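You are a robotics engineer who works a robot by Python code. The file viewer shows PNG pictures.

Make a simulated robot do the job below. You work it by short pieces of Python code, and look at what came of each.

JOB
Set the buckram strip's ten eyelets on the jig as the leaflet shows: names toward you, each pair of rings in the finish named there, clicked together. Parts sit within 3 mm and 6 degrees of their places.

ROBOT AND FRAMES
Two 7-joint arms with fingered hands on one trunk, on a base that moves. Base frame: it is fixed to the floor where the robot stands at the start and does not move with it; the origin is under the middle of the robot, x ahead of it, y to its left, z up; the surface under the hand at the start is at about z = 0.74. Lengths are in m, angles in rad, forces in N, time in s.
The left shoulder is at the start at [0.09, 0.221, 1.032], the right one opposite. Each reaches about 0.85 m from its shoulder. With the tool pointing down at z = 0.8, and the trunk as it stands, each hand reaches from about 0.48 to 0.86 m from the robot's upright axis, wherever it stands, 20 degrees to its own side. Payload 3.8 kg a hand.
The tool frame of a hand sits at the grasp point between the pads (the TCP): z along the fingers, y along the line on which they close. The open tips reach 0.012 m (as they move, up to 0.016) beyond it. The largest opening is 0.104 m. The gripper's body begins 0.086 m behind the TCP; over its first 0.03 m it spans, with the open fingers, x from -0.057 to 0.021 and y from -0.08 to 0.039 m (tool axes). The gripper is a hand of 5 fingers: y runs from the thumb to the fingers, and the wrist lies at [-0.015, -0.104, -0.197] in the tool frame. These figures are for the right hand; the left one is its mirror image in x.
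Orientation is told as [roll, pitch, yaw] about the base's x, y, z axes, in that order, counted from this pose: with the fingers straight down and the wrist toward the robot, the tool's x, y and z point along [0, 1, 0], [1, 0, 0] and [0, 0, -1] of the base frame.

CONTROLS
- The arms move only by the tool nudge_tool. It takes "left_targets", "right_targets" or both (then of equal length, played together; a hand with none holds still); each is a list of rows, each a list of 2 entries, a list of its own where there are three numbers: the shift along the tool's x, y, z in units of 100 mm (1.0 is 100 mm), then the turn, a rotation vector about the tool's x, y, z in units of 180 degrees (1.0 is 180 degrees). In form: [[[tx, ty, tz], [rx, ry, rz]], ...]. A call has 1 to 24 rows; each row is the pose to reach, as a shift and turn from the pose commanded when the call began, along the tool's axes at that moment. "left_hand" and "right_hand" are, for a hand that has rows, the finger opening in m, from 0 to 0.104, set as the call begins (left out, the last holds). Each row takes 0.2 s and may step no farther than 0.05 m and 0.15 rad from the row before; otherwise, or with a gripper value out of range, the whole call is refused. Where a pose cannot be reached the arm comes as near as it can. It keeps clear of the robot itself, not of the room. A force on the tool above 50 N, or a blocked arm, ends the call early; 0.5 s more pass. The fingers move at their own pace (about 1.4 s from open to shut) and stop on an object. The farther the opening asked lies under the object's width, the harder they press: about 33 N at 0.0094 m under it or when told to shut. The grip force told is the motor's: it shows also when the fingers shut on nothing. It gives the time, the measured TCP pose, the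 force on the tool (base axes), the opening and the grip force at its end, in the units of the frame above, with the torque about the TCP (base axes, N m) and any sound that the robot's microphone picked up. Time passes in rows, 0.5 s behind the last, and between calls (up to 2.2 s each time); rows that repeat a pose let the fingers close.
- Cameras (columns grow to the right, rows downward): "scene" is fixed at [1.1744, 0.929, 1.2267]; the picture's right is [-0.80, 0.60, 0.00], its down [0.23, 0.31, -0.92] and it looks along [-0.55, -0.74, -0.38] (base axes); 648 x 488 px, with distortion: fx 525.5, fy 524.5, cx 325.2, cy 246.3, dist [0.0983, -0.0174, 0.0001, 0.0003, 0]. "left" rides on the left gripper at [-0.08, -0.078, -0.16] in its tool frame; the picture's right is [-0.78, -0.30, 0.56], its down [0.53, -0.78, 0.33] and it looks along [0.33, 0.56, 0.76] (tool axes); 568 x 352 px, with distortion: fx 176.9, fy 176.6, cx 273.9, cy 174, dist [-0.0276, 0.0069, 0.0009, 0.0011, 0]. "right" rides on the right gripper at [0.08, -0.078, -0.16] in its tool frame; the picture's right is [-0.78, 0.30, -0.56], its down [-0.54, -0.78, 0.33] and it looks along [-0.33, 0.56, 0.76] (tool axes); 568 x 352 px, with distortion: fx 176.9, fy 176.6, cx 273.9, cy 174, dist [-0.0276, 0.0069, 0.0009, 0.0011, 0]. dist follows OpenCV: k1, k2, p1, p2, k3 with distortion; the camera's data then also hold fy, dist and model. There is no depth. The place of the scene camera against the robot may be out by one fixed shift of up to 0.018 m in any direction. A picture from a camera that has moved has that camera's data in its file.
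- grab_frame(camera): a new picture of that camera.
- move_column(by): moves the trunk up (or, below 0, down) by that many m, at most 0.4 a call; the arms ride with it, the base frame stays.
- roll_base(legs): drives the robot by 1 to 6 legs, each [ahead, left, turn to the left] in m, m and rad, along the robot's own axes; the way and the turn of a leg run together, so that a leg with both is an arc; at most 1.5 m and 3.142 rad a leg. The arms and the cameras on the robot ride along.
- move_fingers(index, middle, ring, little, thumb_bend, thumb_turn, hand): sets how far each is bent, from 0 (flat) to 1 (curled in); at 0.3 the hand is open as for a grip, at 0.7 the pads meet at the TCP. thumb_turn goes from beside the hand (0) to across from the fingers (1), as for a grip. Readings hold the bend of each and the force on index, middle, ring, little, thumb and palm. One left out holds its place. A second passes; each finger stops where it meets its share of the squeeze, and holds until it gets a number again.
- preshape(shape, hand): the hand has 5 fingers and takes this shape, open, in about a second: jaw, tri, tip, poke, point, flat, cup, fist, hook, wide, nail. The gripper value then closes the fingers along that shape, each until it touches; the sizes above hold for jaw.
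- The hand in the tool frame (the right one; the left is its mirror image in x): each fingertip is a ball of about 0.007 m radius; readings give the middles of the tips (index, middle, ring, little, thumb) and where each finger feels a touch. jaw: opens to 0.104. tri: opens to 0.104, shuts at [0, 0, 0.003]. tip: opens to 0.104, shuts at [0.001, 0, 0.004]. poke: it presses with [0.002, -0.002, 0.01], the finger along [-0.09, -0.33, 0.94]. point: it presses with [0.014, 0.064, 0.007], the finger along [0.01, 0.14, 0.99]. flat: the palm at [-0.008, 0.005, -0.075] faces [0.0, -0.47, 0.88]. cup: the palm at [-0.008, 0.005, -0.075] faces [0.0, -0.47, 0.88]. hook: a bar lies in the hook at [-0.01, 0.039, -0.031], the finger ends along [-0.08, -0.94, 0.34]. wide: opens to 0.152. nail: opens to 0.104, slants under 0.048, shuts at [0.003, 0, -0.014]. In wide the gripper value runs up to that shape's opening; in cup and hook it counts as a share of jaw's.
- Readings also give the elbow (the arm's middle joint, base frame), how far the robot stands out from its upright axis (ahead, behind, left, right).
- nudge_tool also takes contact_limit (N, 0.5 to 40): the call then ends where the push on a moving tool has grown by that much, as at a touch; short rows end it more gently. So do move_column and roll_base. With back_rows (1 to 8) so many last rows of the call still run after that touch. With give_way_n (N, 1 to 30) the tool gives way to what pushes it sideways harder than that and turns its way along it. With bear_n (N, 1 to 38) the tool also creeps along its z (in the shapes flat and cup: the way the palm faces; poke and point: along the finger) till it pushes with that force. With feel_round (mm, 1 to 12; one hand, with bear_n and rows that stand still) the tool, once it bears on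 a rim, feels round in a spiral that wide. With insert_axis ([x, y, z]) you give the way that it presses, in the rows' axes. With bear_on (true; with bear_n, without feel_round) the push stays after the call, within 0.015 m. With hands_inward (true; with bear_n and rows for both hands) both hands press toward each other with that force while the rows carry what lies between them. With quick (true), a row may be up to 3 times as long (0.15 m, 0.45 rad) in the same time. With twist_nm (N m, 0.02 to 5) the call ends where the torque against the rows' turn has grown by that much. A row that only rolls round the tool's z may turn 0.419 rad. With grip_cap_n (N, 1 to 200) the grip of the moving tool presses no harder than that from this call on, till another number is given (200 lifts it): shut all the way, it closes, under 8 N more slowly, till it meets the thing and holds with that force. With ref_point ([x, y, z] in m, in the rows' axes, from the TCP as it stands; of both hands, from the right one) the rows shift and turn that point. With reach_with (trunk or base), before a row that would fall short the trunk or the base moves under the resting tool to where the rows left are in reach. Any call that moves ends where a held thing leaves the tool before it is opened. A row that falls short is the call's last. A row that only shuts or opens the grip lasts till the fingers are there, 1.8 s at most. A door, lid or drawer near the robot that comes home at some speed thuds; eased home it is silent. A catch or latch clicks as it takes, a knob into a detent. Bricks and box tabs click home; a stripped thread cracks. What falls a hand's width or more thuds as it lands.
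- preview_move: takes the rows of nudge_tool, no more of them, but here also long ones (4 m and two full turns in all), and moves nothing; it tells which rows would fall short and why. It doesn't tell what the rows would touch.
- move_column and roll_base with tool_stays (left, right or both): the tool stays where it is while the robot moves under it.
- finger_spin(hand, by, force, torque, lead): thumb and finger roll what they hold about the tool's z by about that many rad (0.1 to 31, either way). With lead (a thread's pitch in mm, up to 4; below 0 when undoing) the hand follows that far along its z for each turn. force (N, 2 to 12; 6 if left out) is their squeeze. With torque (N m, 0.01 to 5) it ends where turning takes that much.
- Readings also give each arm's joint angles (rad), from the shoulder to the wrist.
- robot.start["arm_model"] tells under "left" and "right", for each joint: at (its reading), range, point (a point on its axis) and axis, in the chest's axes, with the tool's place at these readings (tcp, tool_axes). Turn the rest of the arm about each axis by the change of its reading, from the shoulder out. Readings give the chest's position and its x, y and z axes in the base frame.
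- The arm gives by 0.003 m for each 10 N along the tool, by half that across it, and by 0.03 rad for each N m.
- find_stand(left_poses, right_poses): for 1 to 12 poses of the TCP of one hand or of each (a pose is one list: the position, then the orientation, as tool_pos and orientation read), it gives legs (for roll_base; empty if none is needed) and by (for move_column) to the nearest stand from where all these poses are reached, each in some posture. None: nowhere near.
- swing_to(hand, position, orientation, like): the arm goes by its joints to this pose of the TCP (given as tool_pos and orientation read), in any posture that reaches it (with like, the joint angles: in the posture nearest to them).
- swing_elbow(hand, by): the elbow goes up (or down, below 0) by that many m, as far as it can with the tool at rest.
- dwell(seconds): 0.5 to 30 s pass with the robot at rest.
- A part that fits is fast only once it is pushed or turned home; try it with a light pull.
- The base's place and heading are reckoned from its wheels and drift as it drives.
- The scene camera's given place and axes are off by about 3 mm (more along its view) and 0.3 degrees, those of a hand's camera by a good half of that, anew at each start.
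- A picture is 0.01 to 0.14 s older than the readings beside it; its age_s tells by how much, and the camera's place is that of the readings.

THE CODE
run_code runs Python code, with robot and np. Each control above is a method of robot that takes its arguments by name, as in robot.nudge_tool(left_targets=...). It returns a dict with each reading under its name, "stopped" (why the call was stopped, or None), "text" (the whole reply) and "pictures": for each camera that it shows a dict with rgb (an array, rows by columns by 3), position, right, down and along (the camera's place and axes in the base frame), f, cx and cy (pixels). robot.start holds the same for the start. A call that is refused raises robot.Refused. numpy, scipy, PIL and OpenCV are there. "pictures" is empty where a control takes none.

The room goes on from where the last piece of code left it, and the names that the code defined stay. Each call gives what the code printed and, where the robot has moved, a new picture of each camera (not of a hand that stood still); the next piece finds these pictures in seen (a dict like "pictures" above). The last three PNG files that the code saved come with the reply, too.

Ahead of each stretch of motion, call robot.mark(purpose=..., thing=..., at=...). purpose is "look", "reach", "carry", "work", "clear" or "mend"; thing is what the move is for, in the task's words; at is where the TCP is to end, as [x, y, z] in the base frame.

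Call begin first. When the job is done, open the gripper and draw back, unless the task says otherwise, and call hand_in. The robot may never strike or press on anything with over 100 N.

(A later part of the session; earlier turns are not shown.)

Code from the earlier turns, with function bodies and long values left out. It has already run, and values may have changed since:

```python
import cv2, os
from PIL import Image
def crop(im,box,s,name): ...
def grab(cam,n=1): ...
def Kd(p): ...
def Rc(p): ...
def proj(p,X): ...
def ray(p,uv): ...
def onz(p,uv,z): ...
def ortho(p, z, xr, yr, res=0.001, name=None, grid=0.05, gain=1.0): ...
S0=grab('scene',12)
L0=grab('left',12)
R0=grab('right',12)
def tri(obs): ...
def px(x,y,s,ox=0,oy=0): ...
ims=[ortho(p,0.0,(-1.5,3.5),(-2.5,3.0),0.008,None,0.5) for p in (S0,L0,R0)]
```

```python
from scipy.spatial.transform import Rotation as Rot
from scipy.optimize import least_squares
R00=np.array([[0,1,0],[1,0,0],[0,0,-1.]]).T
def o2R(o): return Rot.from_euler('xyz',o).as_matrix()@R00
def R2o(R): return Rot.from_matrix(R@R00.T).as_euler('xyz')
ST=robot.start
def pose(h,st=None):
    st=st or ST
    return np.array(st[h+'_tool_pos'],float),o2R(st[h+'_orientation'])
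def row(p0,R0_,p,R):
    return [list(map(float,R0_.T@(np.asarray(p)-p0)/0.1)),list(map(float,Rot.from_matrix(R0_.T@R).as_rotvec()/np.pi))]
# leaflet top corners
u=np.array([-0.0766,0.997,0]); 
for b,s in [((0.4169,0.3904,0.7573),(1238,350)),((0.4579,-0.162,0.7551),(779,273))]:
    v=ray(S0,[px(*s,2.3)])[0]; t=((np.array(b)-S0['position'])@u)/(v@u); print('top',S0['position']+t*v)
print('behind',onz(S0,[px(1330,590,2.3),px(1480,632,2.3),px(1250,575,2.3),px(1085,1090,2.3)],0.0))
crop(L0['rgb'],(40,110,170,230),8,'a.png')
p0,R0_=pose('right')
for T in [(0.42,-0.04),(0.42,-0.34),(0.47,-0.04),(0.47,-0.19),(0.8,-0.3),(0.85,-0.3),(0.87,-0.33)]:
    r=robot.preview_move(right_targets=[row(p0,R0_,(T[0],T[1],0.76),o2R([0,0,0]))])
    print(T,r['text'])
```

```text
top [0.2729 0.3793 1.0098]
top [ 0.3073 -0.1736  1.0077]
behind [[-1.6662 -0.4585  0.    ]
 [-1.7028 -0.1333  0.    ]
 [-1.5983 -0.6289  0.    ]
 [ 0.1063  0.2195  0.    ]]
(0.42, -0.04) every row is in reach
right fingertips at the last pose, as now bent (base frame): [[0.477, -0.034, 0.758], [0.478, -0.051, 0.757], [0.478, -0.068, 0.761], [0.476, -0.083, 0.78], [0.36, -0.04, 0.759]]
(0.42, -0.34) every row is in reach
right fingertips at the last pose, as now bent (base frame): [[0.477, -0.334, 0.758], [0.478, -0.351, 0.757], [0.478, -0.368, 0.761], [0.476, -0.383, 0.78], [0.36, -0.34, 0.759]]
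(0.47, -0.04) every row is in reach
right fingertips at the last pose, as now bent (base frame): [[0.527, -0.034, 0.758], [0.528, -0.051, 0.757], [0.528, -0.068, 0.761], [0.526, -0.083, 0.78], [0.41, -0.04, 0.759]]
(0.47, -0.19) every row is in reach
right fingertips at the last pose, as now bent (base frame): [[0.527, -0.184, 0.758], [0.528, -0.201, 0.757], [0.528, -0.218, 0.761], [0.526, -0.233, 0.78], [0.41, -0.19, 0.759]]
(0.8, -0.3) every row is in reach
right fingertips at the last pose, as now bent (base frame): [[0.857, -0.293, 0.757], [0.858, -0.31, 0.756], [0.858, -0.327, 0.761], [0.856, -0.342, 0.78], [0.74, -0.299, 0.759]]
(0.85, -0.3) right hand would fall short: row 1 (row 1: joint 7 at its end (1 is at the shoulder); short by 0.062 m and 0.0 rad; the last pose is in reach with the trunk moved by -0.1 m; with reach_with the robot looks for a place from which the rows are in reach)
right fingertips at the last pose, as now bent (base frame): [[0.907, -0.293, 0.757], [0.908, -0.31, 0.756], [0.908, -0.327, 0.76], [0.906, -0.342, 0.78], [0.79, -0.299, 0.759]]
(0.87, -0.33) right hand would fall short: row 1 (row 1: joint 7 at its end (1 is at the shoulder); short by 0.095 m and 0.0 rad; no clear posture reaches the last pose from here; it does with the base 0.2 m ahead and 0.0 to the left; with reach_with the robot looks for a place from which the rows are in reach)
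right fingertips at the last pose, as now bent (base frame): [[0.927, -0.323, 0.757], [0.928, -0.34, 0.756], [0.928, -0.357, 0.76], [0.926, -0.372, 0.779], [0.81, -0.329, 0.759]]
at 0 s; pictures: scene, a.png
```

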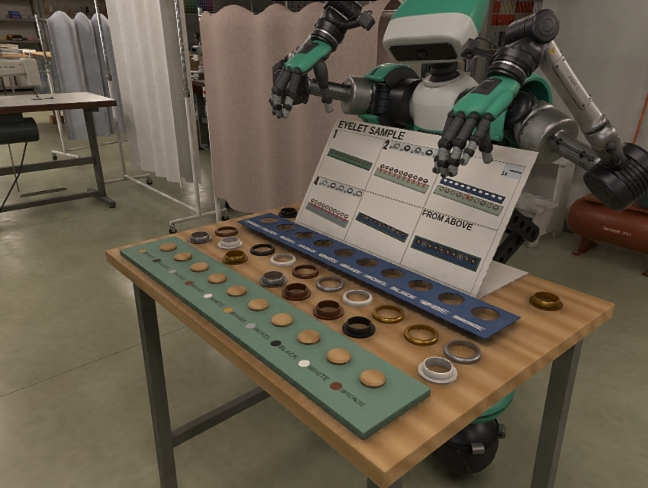

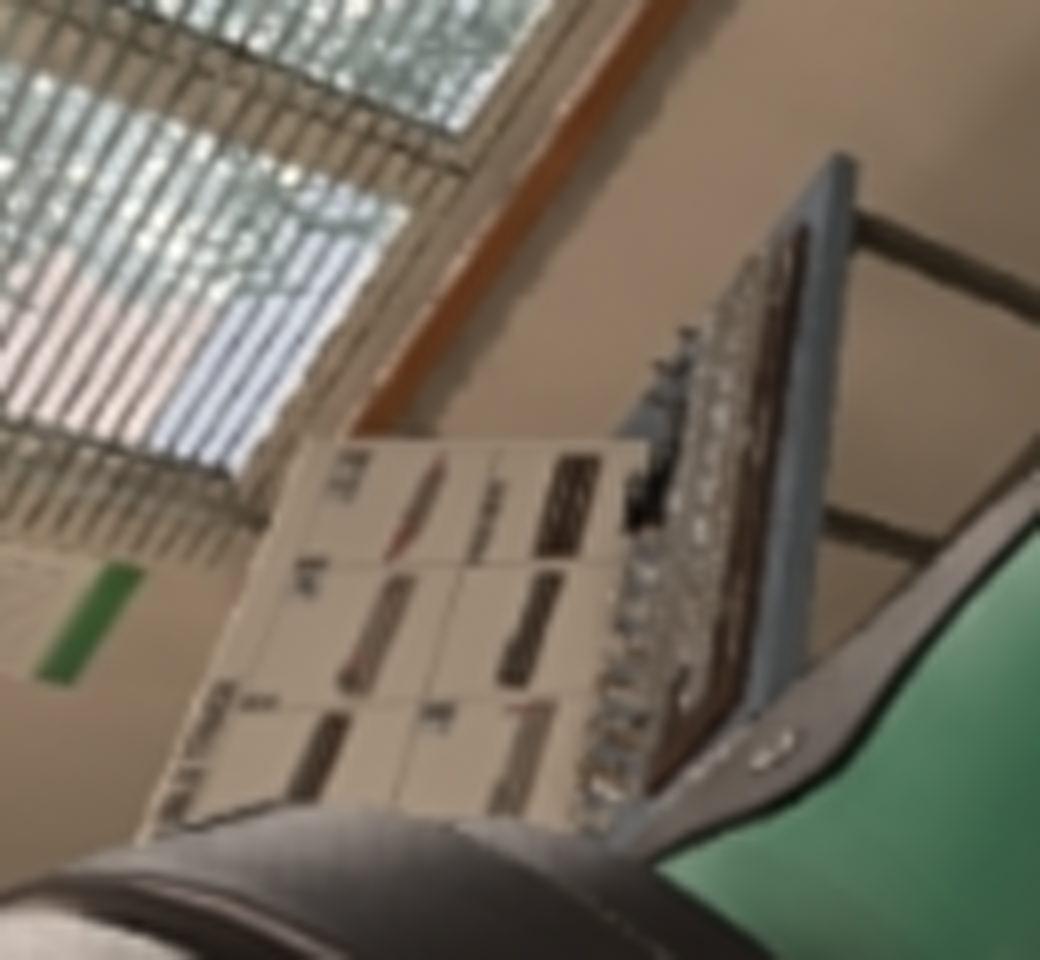

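```python
from scipy.spatial.transform import Slerp
import pickle, time
LOG=[]
def upd(r):
    global ST
    ST=r; LOG.append({k:v for k,v in r.items() if k!='pictures'}); return r
def show(r=None,hands=('left','right')):
    r=r or ST
    print('t',r['time'],'stopped',r['stopped'],'base',r['robot x, y, heading'])
    for h in hands:
        print(' ',h,r[h+'_tool_pos'],r[h+'_orientation'],'F',r[h+'_ft_force'],'gap',r[h+'_finger_gap'],'grip',r[h+'_finger_force'],'elbow',r[h+'_elbow'],'q',r[h+'_joint angles'])
    for l in r['text'].split('\n'):
        if not any(l.startswith(k+':') for k in r if k not in('sound','sounds','heard')): print('  |',l)
p0,R0_=pose('left')
robot.mark(purpose='reach',thing='the eyelets, from the working side of the bench (hand over the leaflet first)',at=[0.469,0.384,1.073])
rows=[row(p0,R0_,p0+np.array([0,0,dz]),R0_) for dz in (0.025,0.05,0.06)]
print(robot.preview_move(left_targets=rows)['text'])
r=upd(robot.nudge_tool(left_targets=rows)); show()
def twist(s,l,n=1):
    x,y,th=s; a,b,w=l; out=[]
    for k in range(1,n+1):
        f=k/n; W=w*f
        if abs(W)<1e-6: dx,dy=a*f,b*f
        else: dx=(a*np.sin(W)-b*(1-np.cos(W)))/w; dy=(a*(1-np.cos(W))+b*np.sin(W))/w
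        out.append((x+dx*np.cos(th)-dy*np.sin(th),y+dx*np.sin(th)+dy*np.cos(th),th+W))
    return out
def leg_to(s,g):
    x,y,th=s; w=(g[2]-th+np.pi)%(2*np.pi)-np.pi
    d=np.array([[np.cos(th),np.sin(th)],[-np.sin(th),np.cos(th)]])@(np.array(g[:2])-np.array([x,y]))
    if abs(w)<1e-6: return [float(d[0]),float(d[1]),0.0]
    V=np.array([[np.sin(w),-(1-np.cos(w))],[1-np.cos(w),np.sin(w)]])/w
    a,b=np.linalg.solve(V,d); return [float(a),float(b),float(w)]
s=ST['robot x, y, heading']
way=[(-0.2,-0.52,0.55),(0.63,-0.88,1.65),(1.42,-0.42,2.65),(1.36,0.21,np.pi+0.077)]
cs=np.array([[0.89,-0.29],[0.83,0.59],[0.21,0.54],[0.27,-0.335]])
def dtab(p):
    return min(np.linalg.norm(p-(a+np.clip((p-a)@(b-a)/((b-a)@(b-a)),0,1)*(b-a))) for a,b in zip(cs,np.roll(cs,1,0)))
legs=[]
for g in way:
    l=leg_to(s,g); pts=twist(s,l,8); print(np.round(l,3),np.round([dtab(np.array(q[:2])) for q in pts],2)); s=pts[-1]; legs.append(l)
```

```text
every row is in reach
left fingertips at the last pose, as now bent (base frame): [[0.527, 0.378, 1.072], [0.528, 0.395, 1.071], [0.529, 0.412, 1.075], [0.526, 0.427, 1.094], [0.41, 0.384, 1.073]]
t 1.1 stopped None base [-0.0018, 0.0015, 0.001]
  left [0.4658, 0.3828, 1.0755] [0.001, -0.001, -0.001] F [0.3, 0.3, -0.9] gap 0.1036 grip 0.1 elbow [0.1768, 0.5019, 1.0176] q [1.393, 1.304, -0.236, 1.923, 1.421, -1.873, 0.422]
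  right [0.5215, -0.0005, 1.0598] [0.001, -0.001, 0.0] F [-0.6, 0.1, -0.1] gap 0.1035 grip 0.1 elbow [0.3722, -0.2928, 1.0826] q [2.004, 0.332, -1.049, 1.731, -2.016, 1.95, -1.955]
[-0.337 -0.454  0.549] [0.29 0.33 0.37 0.4  0.43 0.45 0.48 0.51]
[ 0.059 -0.95   1.1  ] [0.48 0.47 0.48 0.49 0.52 0.55 0.57 0.57]
[-0.049 -0.952  1.   ] [0.57 0.55 0.52 0.5  0.49 0.5  0.52 0.55]
[ 0.191 -0.612  0.569] [0.54 0.55 0.56 0.56 0.55 0.54 0.52 0.5 ]
at 1 s; pictures: scene, left
```

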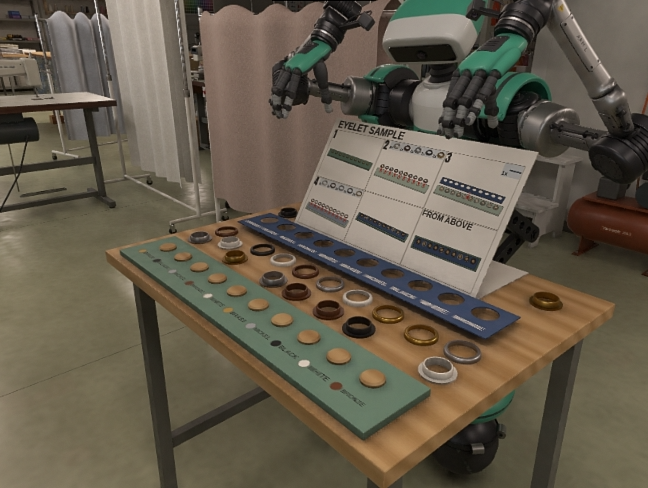

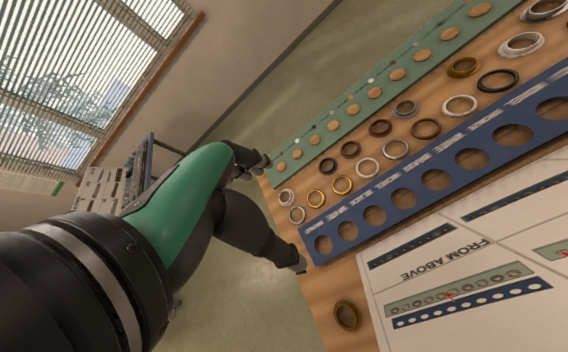

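```python
L1=grab('left',8); S1=grab('scene',8)
robot.mark(purpose='reach',thing='the eyelets, from the working side of the bench',at=[0.84,0.17,1.06])
r=upd(robot.roll_base(legs=legs)); show()
print(r['pictures'].keys())
```

```text
t 9.3 stopped stopped in leg 1: the robot was blocked (base on something outside, right, 0.12 m up); the commanded pose is now the measured one base [-0.1268, -0.2285, 0.248]
  left [0.2313, 0.2595, 1.0739] [0.0, 0.0, 0.246] F [0.2, 0.6, 0.1] gap 0.1036 grip 0.1 elbow [-0.0793, 0.3025, 1.0204] q [1.391, 1.304, -0.234, 1.923, 1.421, -1.871, 0.422]
  right [0.3789, -0.0997, 1.0608] [0.0, -0.001, 0.248] F [0.0, -0.2, 0.2] gap 0.1035 grip 0.0 elbow [0.3035, -0.419, 1.0864] q [2.004, 0.332, -1.049, 1.731, -2.016, 1.95, -1.955]
dict_keys([])
at 9 s; pictures: scene, right, left
```

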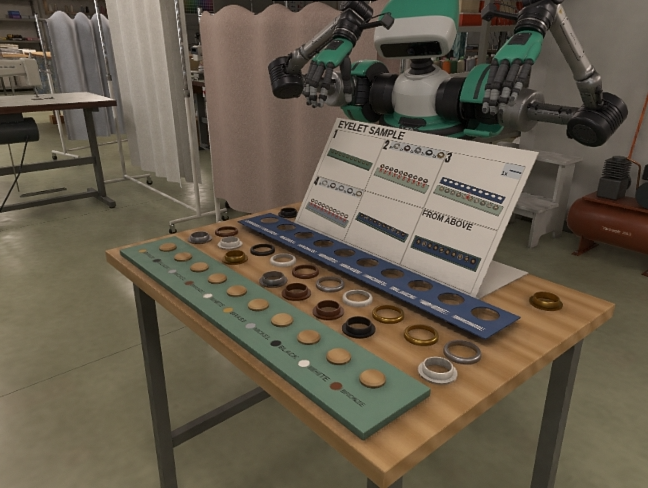

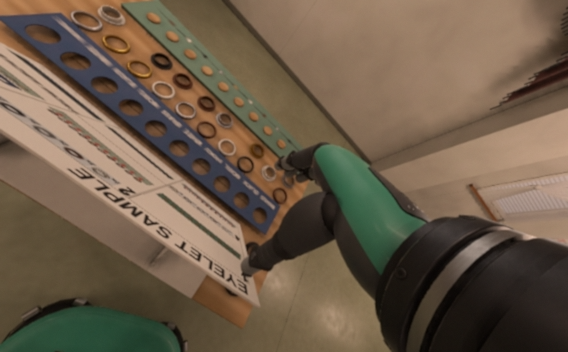

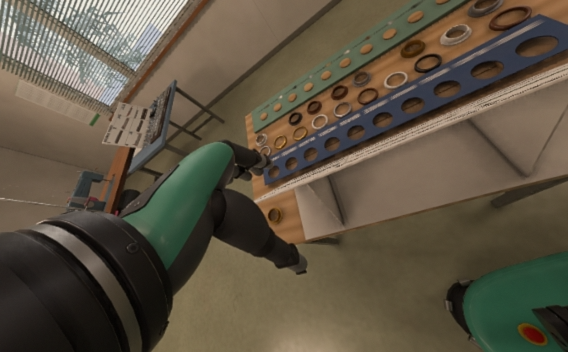

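```python
print(ST['text'])
S2=grab('scene',8); L2=grab('left',8); R2=grab('right',8)
ims=[ortho(p,0.0,(-1.0,2.0),(-1.8,1.8),0.005,None,0.25) for p in (L2,R2)]
Image.fromarray(np.hstack(ims)).save('a.png')
crop(R2['rgb'],(0,0,568,352),2.6,'b.png')
crop(L2['rgb'],(0,0,568,352),2.6,'c.png')
```

```text
time: 9.3
left_tool_pos: [0.2313, 0.2595, 1.0739]
left_orientation: [0.0, 0.0, 0.246]
left_ft_force: [0.2, 0.6, 0.1]
left_torque: [-0.01, -0.02, 0.04]
left_finger_gap: 0.1036
left_finger_force: 0.1
left_shape: jaw
left_bend: [0.3, 0.3, 0.3, 0.3, 0.3, 0.97]
left_finger forces: [0.0, 0.0, 0.0, 0.0, 0.0, 0.1]
left_fingertips: [[-0.0059, 0.0583, 0.0028], [0.0107, 0.0599, 0.0033], [0.028, 0.0601, 0.0006], [0.043, 0.057, -0.019], [0.0003, -0.0587, 0.0022]]
left_joint angles: [1.391, 1.304, -0.234, 1.923, 1.421, -1.871, 0.422]
left_elbow: [-0.0793, 0.3025, 1.0204]
right_tool_pos: [0.3789, -0.0997, 1.0608]
right_orientation: [0.0, -0.001, 0.248]
right_ft_force: [0.0, -0.2, 0.2]
right_torque: [0.02, -0.02, -0.01]
right_finger_gap: 0.1035
right_finger_force: 0.0
right_shape: jaw
right_bend: [0.3, 0.3, 0.3, 0.3, 0.3, 0.97]
right_finger forces: [0.0, 0.0, 0.0, 0.0, 0.0, 0.0]
right_fingertips: [[0.0057, 0.0583, 0.0037], [-0.0108, 0.0592, 0.0041], [-0.0282, 0.0583, -0.0005], [-0.043, 0.0576, -0.0189], [0.0001, -0.0591, 0.0018]]
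right_joint angles: [2.004, 0.332, -1.049, 1.731, -2.016, 1.95, -1.955]
right_elbow: [0.3035, -0.419, 1.0864]
trunk travel left (down, up): [-0.123, 0.333]
robot x, y, heading: [-0.1268, -0.2285, 0.248]
stands out: [0.597, 0.378, 0.572, 0.363]
chest position: [-0.0759, -0.2136, 1.0403]
chest axes: [[0.9294, 0.2344, -0.285], [-0.2444, 0.9697, 0.0006], [0.2765, 0.0691, 0.9585]]
stops so far: 1
stopped in leg 1: the robot was blocked (base on something outside, right, 0.12 m up); the commanded pose is now the measured one
at 9 s; pictures: a.png, b.png, c.png
```

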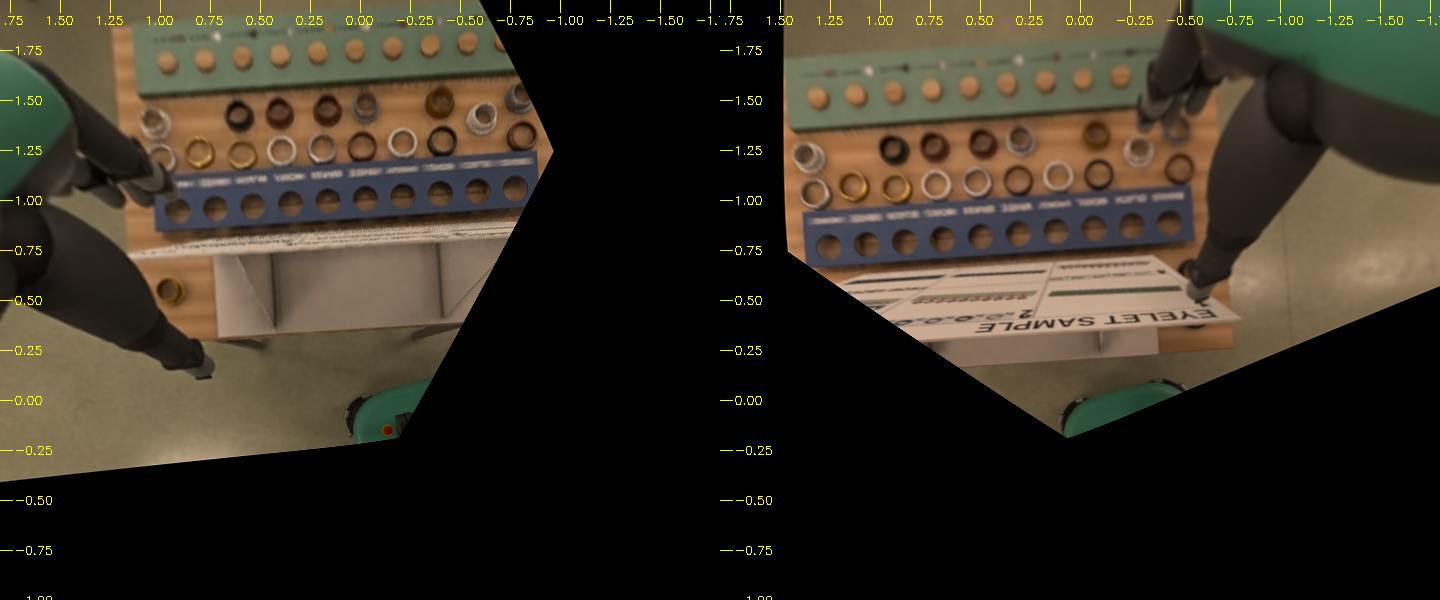

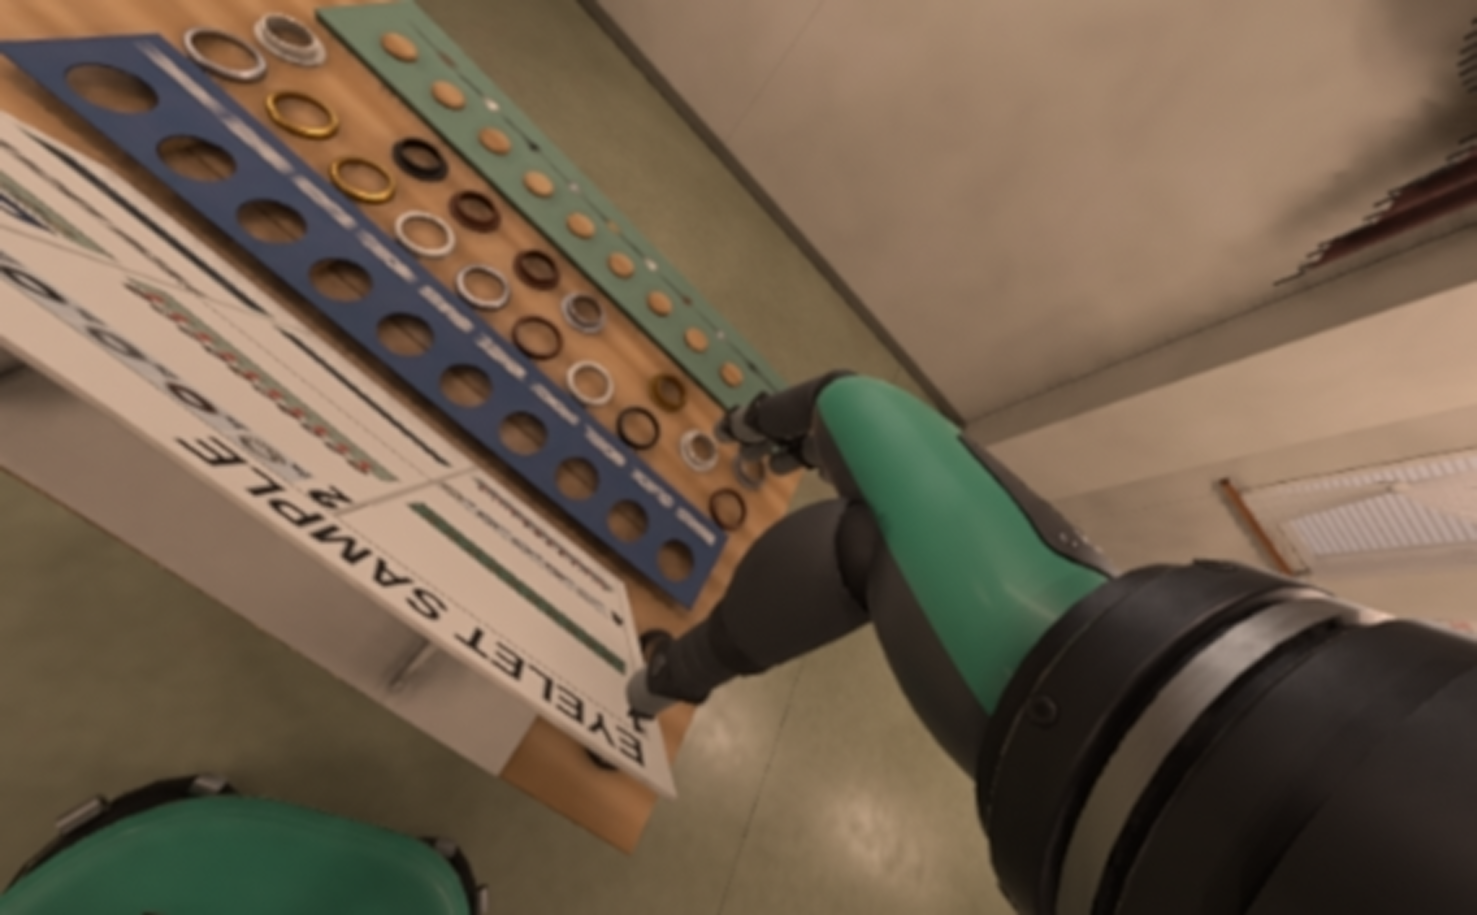

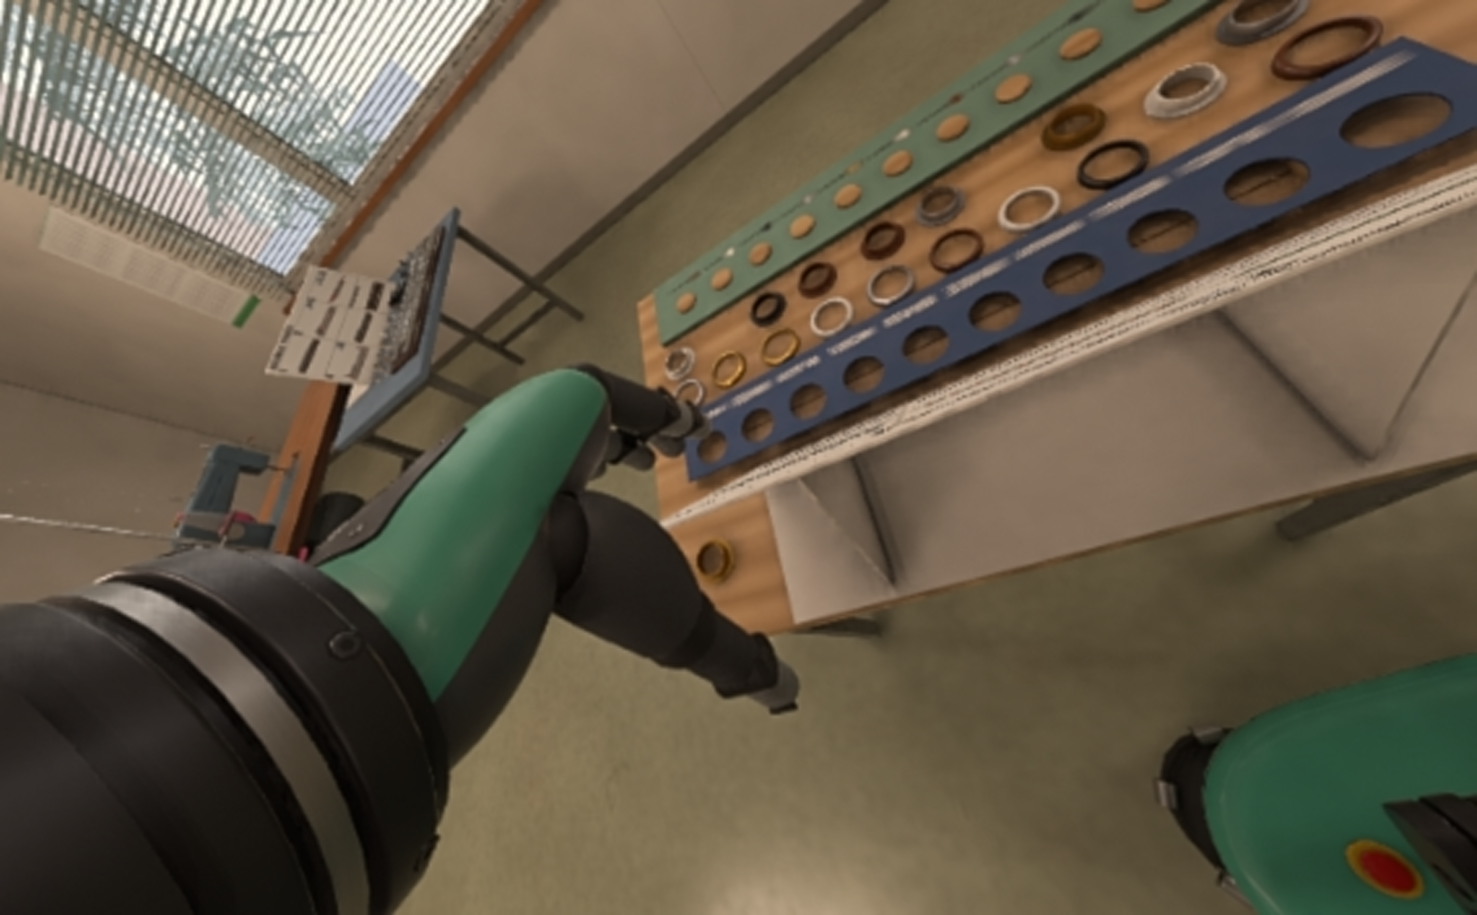

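```python
def rb(p,st=None):
    x,y,th=(st or ST)['robot x, y, heading']; c,s=np.cos(th),np.sin(th)
    return np.array([x+c*p[0]-s*p[1],y+s*p[0]+c*p[1],p[2]])
def mkrows(h,wps,vmax=0.045,wmax=0.13,n=None,ease=True,smooth=0.03):
    """wps: list of (pos,R). flowing path from the present pose through the waypoints"""
    p0,R0_=pose(h)
    P=[p0]+[np.asarray(w[0],float) for w in wps]; Rs=Rot.from_matrix([R0_]+[w[1] for w in wps])
    seg=[max(np.linalg.norm(P[i+1]-P[i])/vmax,(Rs[i].inv()*Rs[i+1]).magnitude()/wmax,1e-3) for i in range(len(P)-1)]
    T=np.r_[0,np.cumsum(seg)]
    need=int(np.ceil(T[-1]*(1.12 if ease else 1)-1e-6))+(1 if ease and T[-1]>0.6 else 0)
    if n=='count': return max(need,1)
    n=n or max(need,1)
    if ease and n>=3:
        w=np.ones(n); w[0]=0.6; w[-1]=0.45
        f=np.cumsum(w)/w.sum()
    else: f=np.arange(1,n+1)/n
    sl=Slerp(T,Rs); P=np.array(P); out=[]
    for t in np.minimum(f*T[-1],T[-1]):
        p=np.array([np.interp(t,T,P[:,k]) for k in range(3)])
        out.append(row(p0,R0_,p,sl(t).as_matrix()))
    return out
th=ST['robot x, y, heading'][2]
tgt=rb((0.45,-0.27,1.07)); rows=mkrows('right',[(tgt,o2R([0,0,th-0.7]))])
print(len(rows),tgt,robot.preview_move(right_targets=rows)['text'])
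```

```text
8 [ 0.3757 -0.3798  1.07  ] every row is in reach
right fingertips at the last pose, as now bent (base frame): [[0.429, -0.398, 1.067], [0.422, -0.414, 1.066], [0.415, -0.429, 1.07], [0.407, -0.442, 1.089], [0.321, -0.353, 1.068]]
at 9 s; pictures: scene
```

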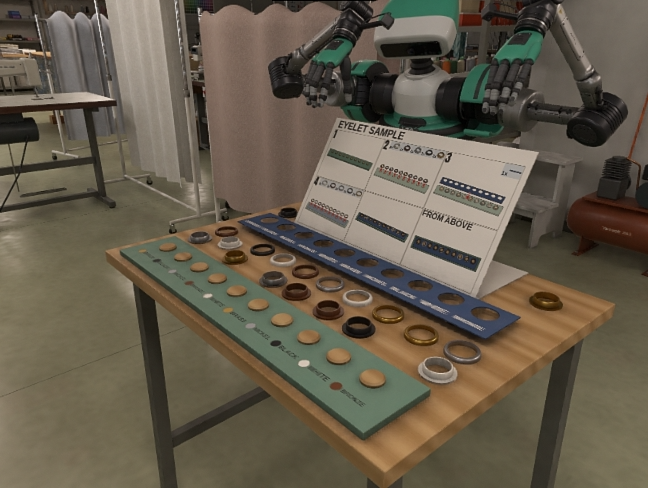

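```python
robot.mark(purpose='look',thing='the floor on the right, where the base was blocked',at=list(map(float,tgt)))
r=upd(robot.nudge_tool(right_targets=rows)); show()
R3=grab('right',8)
ortho(R3,0.0,(-1.2,1.8),(-2.2,0.6),0.003,'a.png',0.25)
crop(R3['rgb'],(0,0,568,352),2.6,'b.png')
```

```text
t 11.4 stopped None base [-0.1268, -0.2285, 0.248]
  left [0.2304, 0.2614, 1.0748] [0.0, 0.0, 0.246] F [0.4, 0.1, -0.9] gap 0.1036 grip 0.1 elbow [-0.0764, 0.3053, 1.0179] q [1.398, 1.302, -0.237, 1.922, 1.421, -1.874, 0.422]
  right [0.3752, -0.3803, 1.0689] [-0.003, -0.002, -0.454] F [0.7, 0.1, 0.1] gap 0.1037 grip 0.2 elbow [0.1854, -0.6343, 1.1288] q [2.574, 1.131, -1.562, 2.108, -1.646, 2.012, -1.63]
at 11 s; pictures: scene, right, a.png, b.png
```

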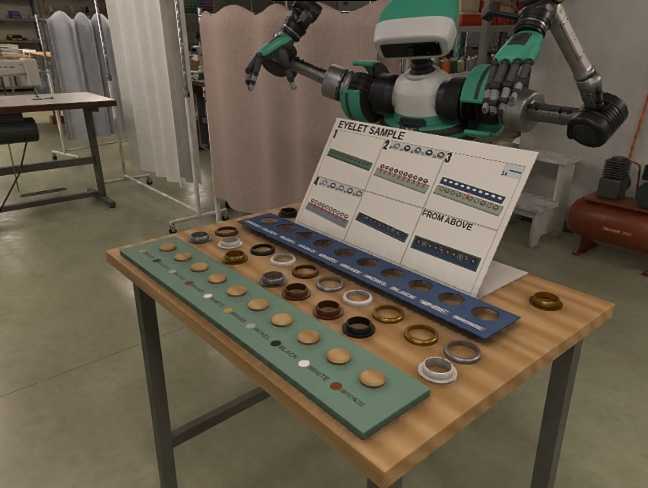

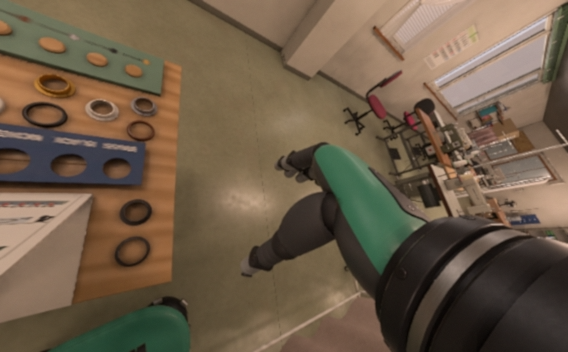

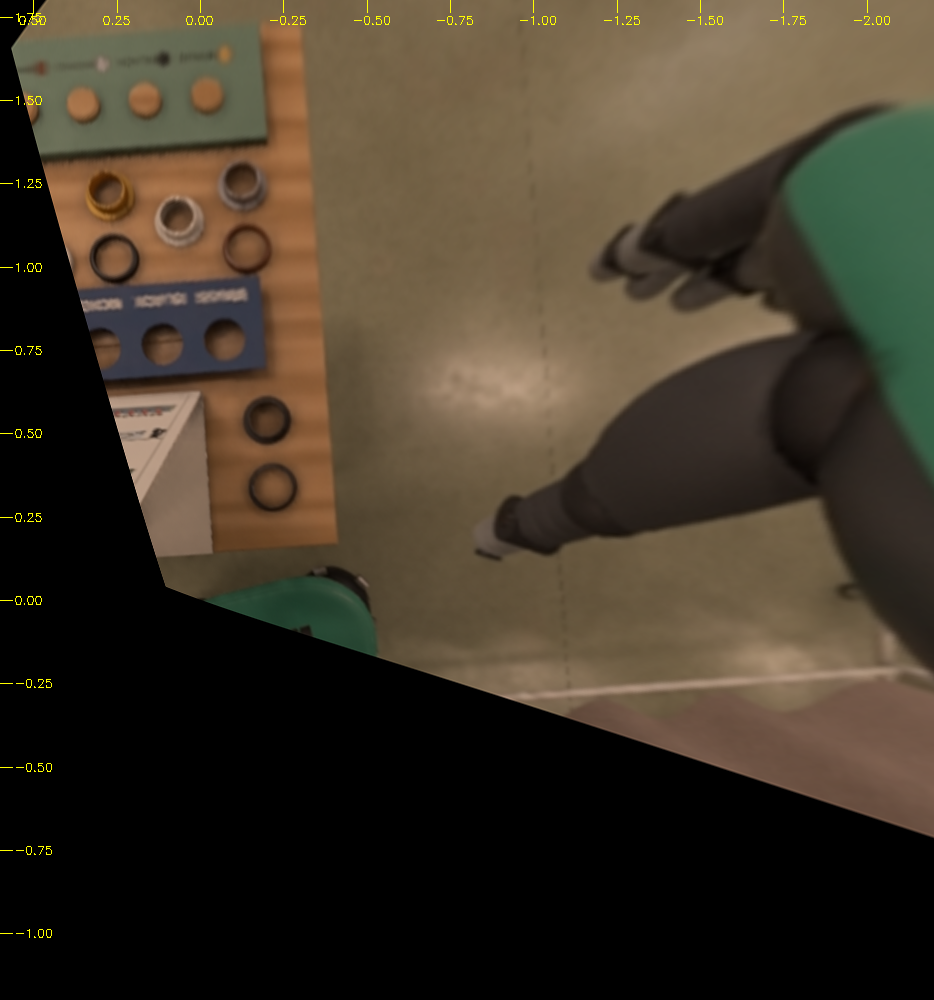

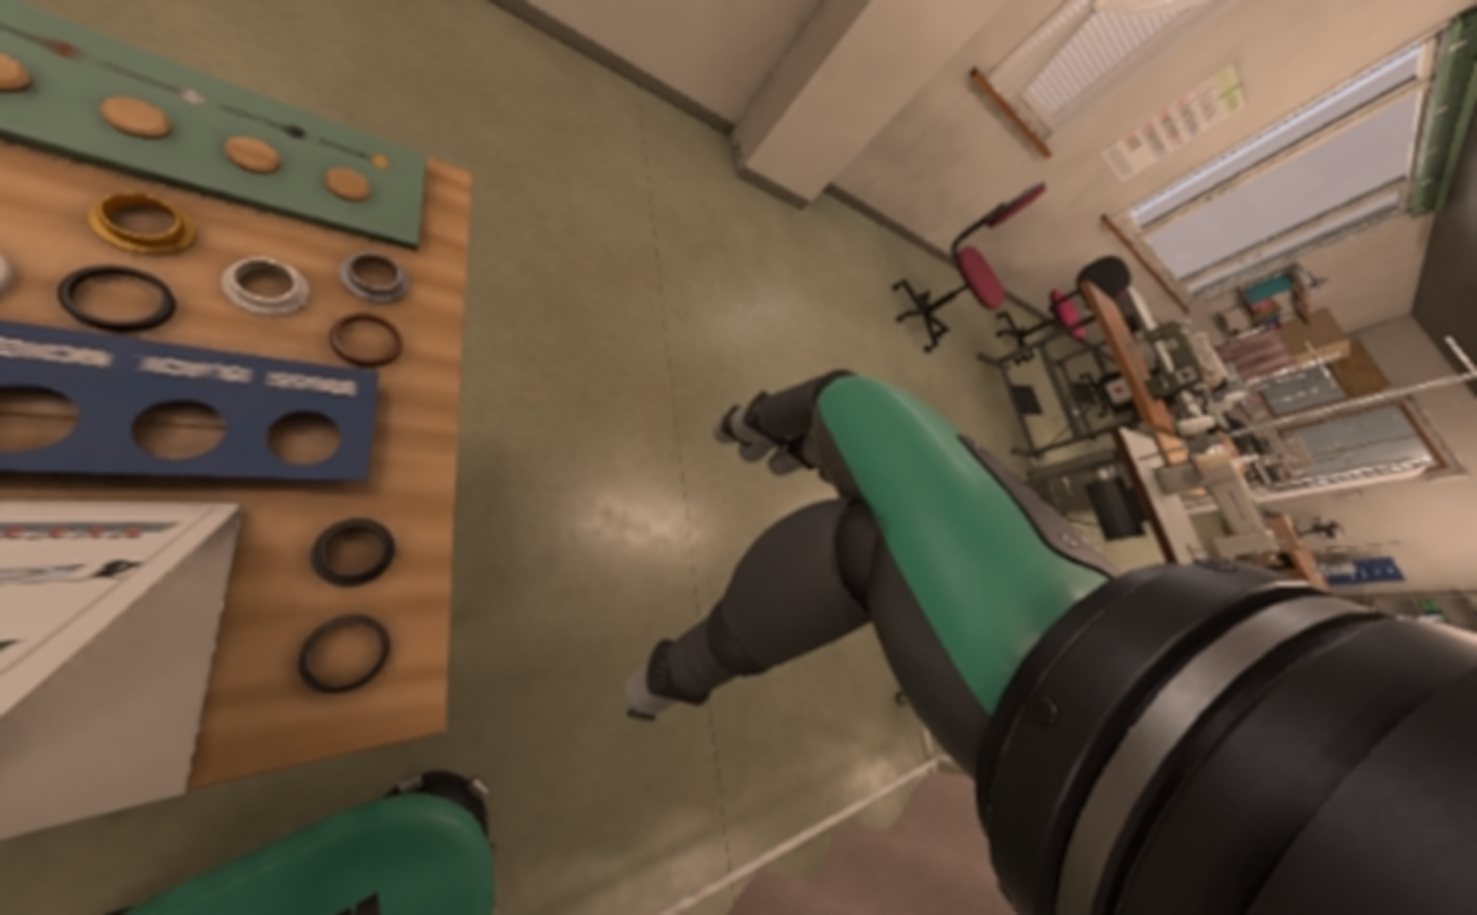

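```python
L3=grab('left',10)
ortho(L3,0.0,(-0.8,2.8),(-0.4,3.2),0.004,'a.png',0.25)
crop(L3['rgb'],(0,50,260,352),4.5,'b.png')
crop(R3['rgb'],(120,250,420,352),5,'c.png')
print('other table feet',onz(L2,[px(583,318,2.6),px(523,362,2.6)],0.0))
print('other table top',onz(L2,[px(455,207,2.6),px(428,372,2.6),px(332,450,2.6)],0.75))
print('own legs',onz(L2,[px(882,630,2.6),px(1280,530,2.6)],0.0))
print(tri([(L2,px(455,207,2.6)),(L0,px(376,337,2.6))]))
```

```text
other table feet [[2.0077 1.6265 0.    ]
 [1.9795 2.1326 0.    ]]
other table top [[2.0278 1.5601 0.75  ]
 [1.1115 1.4321 0.75  ]
 [1.0982 2.1097 0.75  ]]
own legs [[ 0.265   0.4818  0.    ]
 [ 0.3253 -0.2629  0.    ]]
(array([0.9494, 0.7463, 1.0288]), [array([0.87, 0.58]), array([-1.33, -0.55])])
at 11 s; pictures: a.png, b.png, c.png
```

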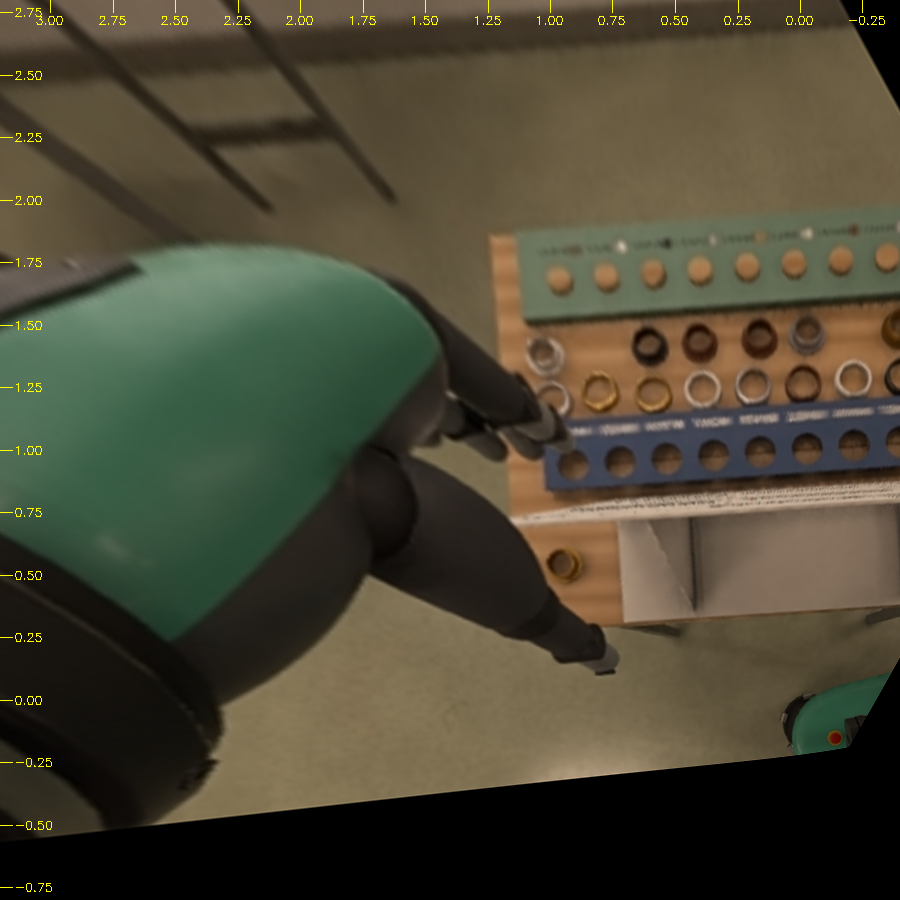

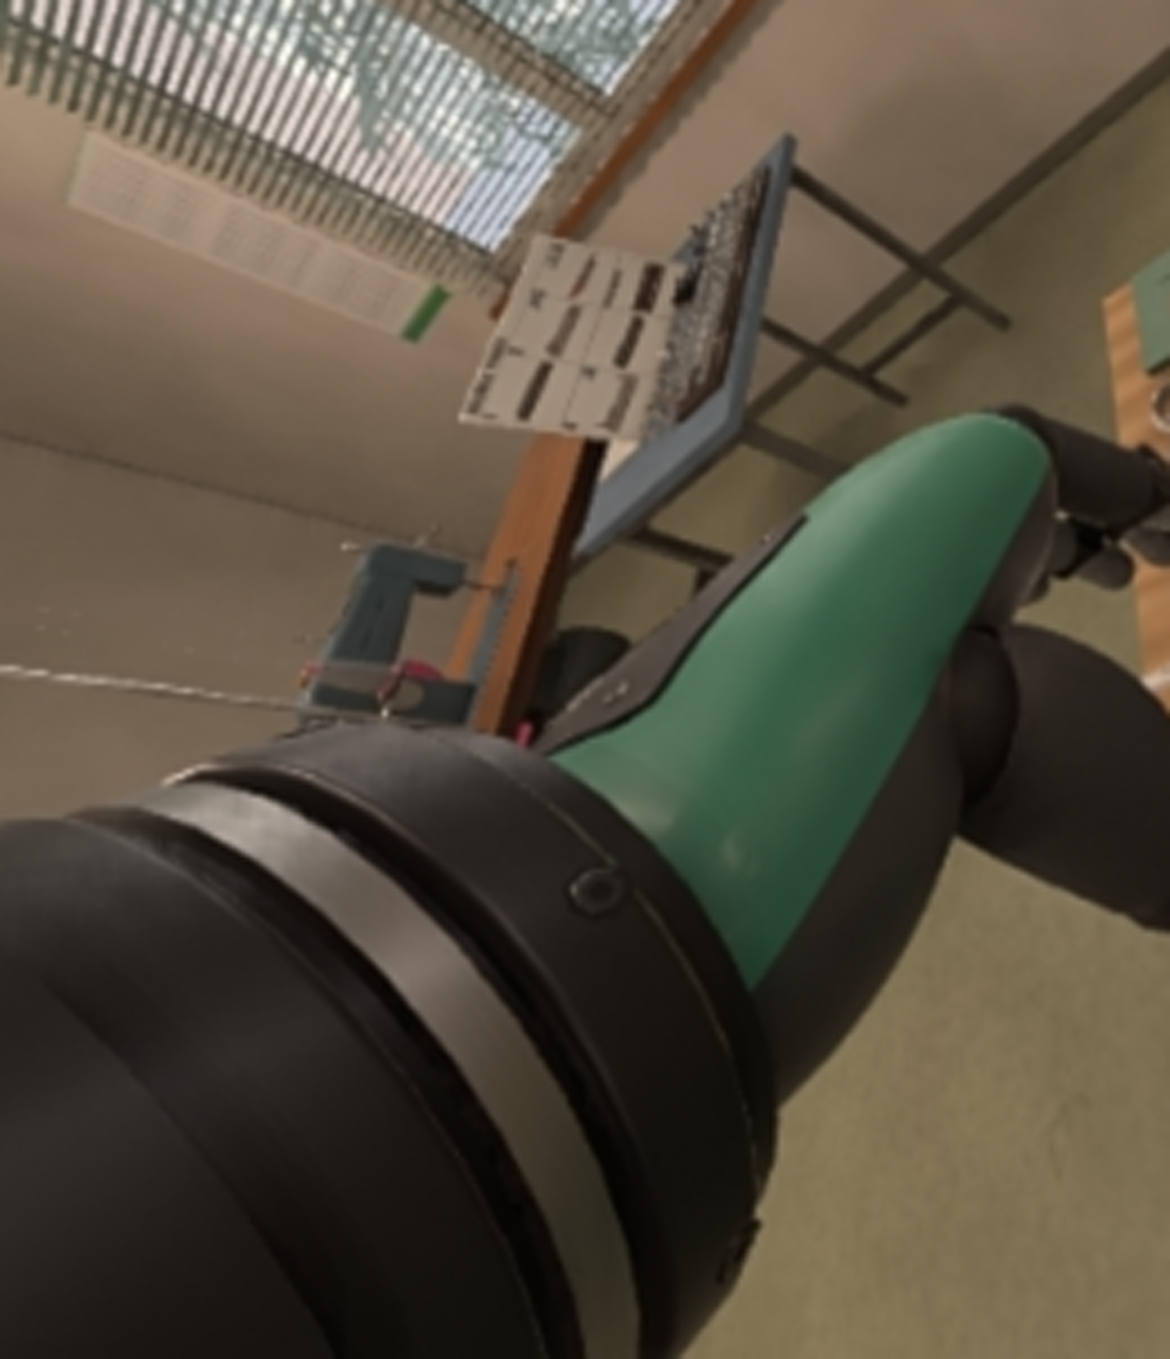

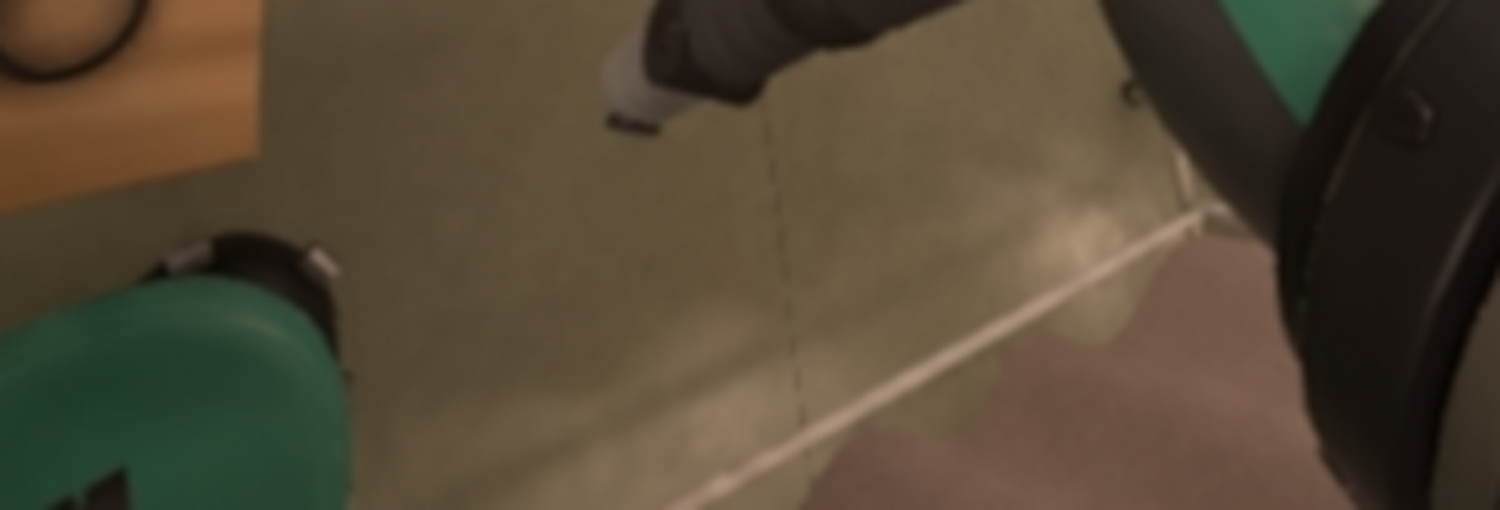

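```python
for z in (0.74,0.78,0.82):
    print(z,'sewing top',onz(L3,[px(582,440,4.5,0,50),px(540,436,4.5,0,50),px(498,735,4.5,0,50),px(445,680,4.5,0,50)],z).round(2).tolist())
print('scene cam in L3',proj(L3,S0['position']),'L0',proj(L0,S0['position']))
for pt in [(2,668),(300,708),(570,640),(525,735)]:
    v=ray(L3,[px(*pt,4.5,0,50)])[0]
    print(pt,[(L3['position']+v*(y-L3['position'][1])/v[1]).round(2).tolist() for y in (1.3,1.6,1.9)])
print(ST['stands out'])
ims=[ortho(p,0.0,(-0.8,2.4),(-0.2,2.4),0.005,None,0.25) for p in (L0,L1)]
Image.fromarray(np.hstack(ims)).save('a.png')
ortho(L3,0.77,(-0.6,2.4),(-0.2,2.6),0.003,'b.png',0.25)
```

```text
0.74 sewing top [[1.52, 2.36, 0.74], [1.75, 2.8, 0.74], [0.73, 2.25, 0.74], [1.01, 2.84, 0.74]]
0.78 sewing top [[1.41, 2.19, 0.78], [1.62, 2.59, 0.78], [0.68, 2.08, 0.78], [0.94, 2.63, 0.78]]
0.82 sewing top [[1.31, 2.01, 0.82], [1.5, 2.37, 0.82], [0.64, 1.92, 0.82], [0.87, 2.41, 0.82]]
scene cam in L3 [121.3312  41.0968] L0 [61.7847 91.6042]
(2, 668) [[0.48, 1.3, 1.28], [0.56, 1.6, 1.3], [0.64, 1.9, 1.31]]
(300, 708) [[0.48, 1.3, 1.12], [0.56, 1.6, 1.09], [0.64, 1.9, 1.06]]
(570, 640) [[0.6, 1.3, 0.93], [0.71, 1.6, 0.85], [0.83, 1.9, 0.76]]
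(525, 735) [[0.48, 1.3, 0.94], [0.56, 1.6, 0.86], [0.64, 1.9, 0.79]]
[0.542, 0.378, 0.573, 0.538]
at 11 s; pictures: a.png, b.png
```

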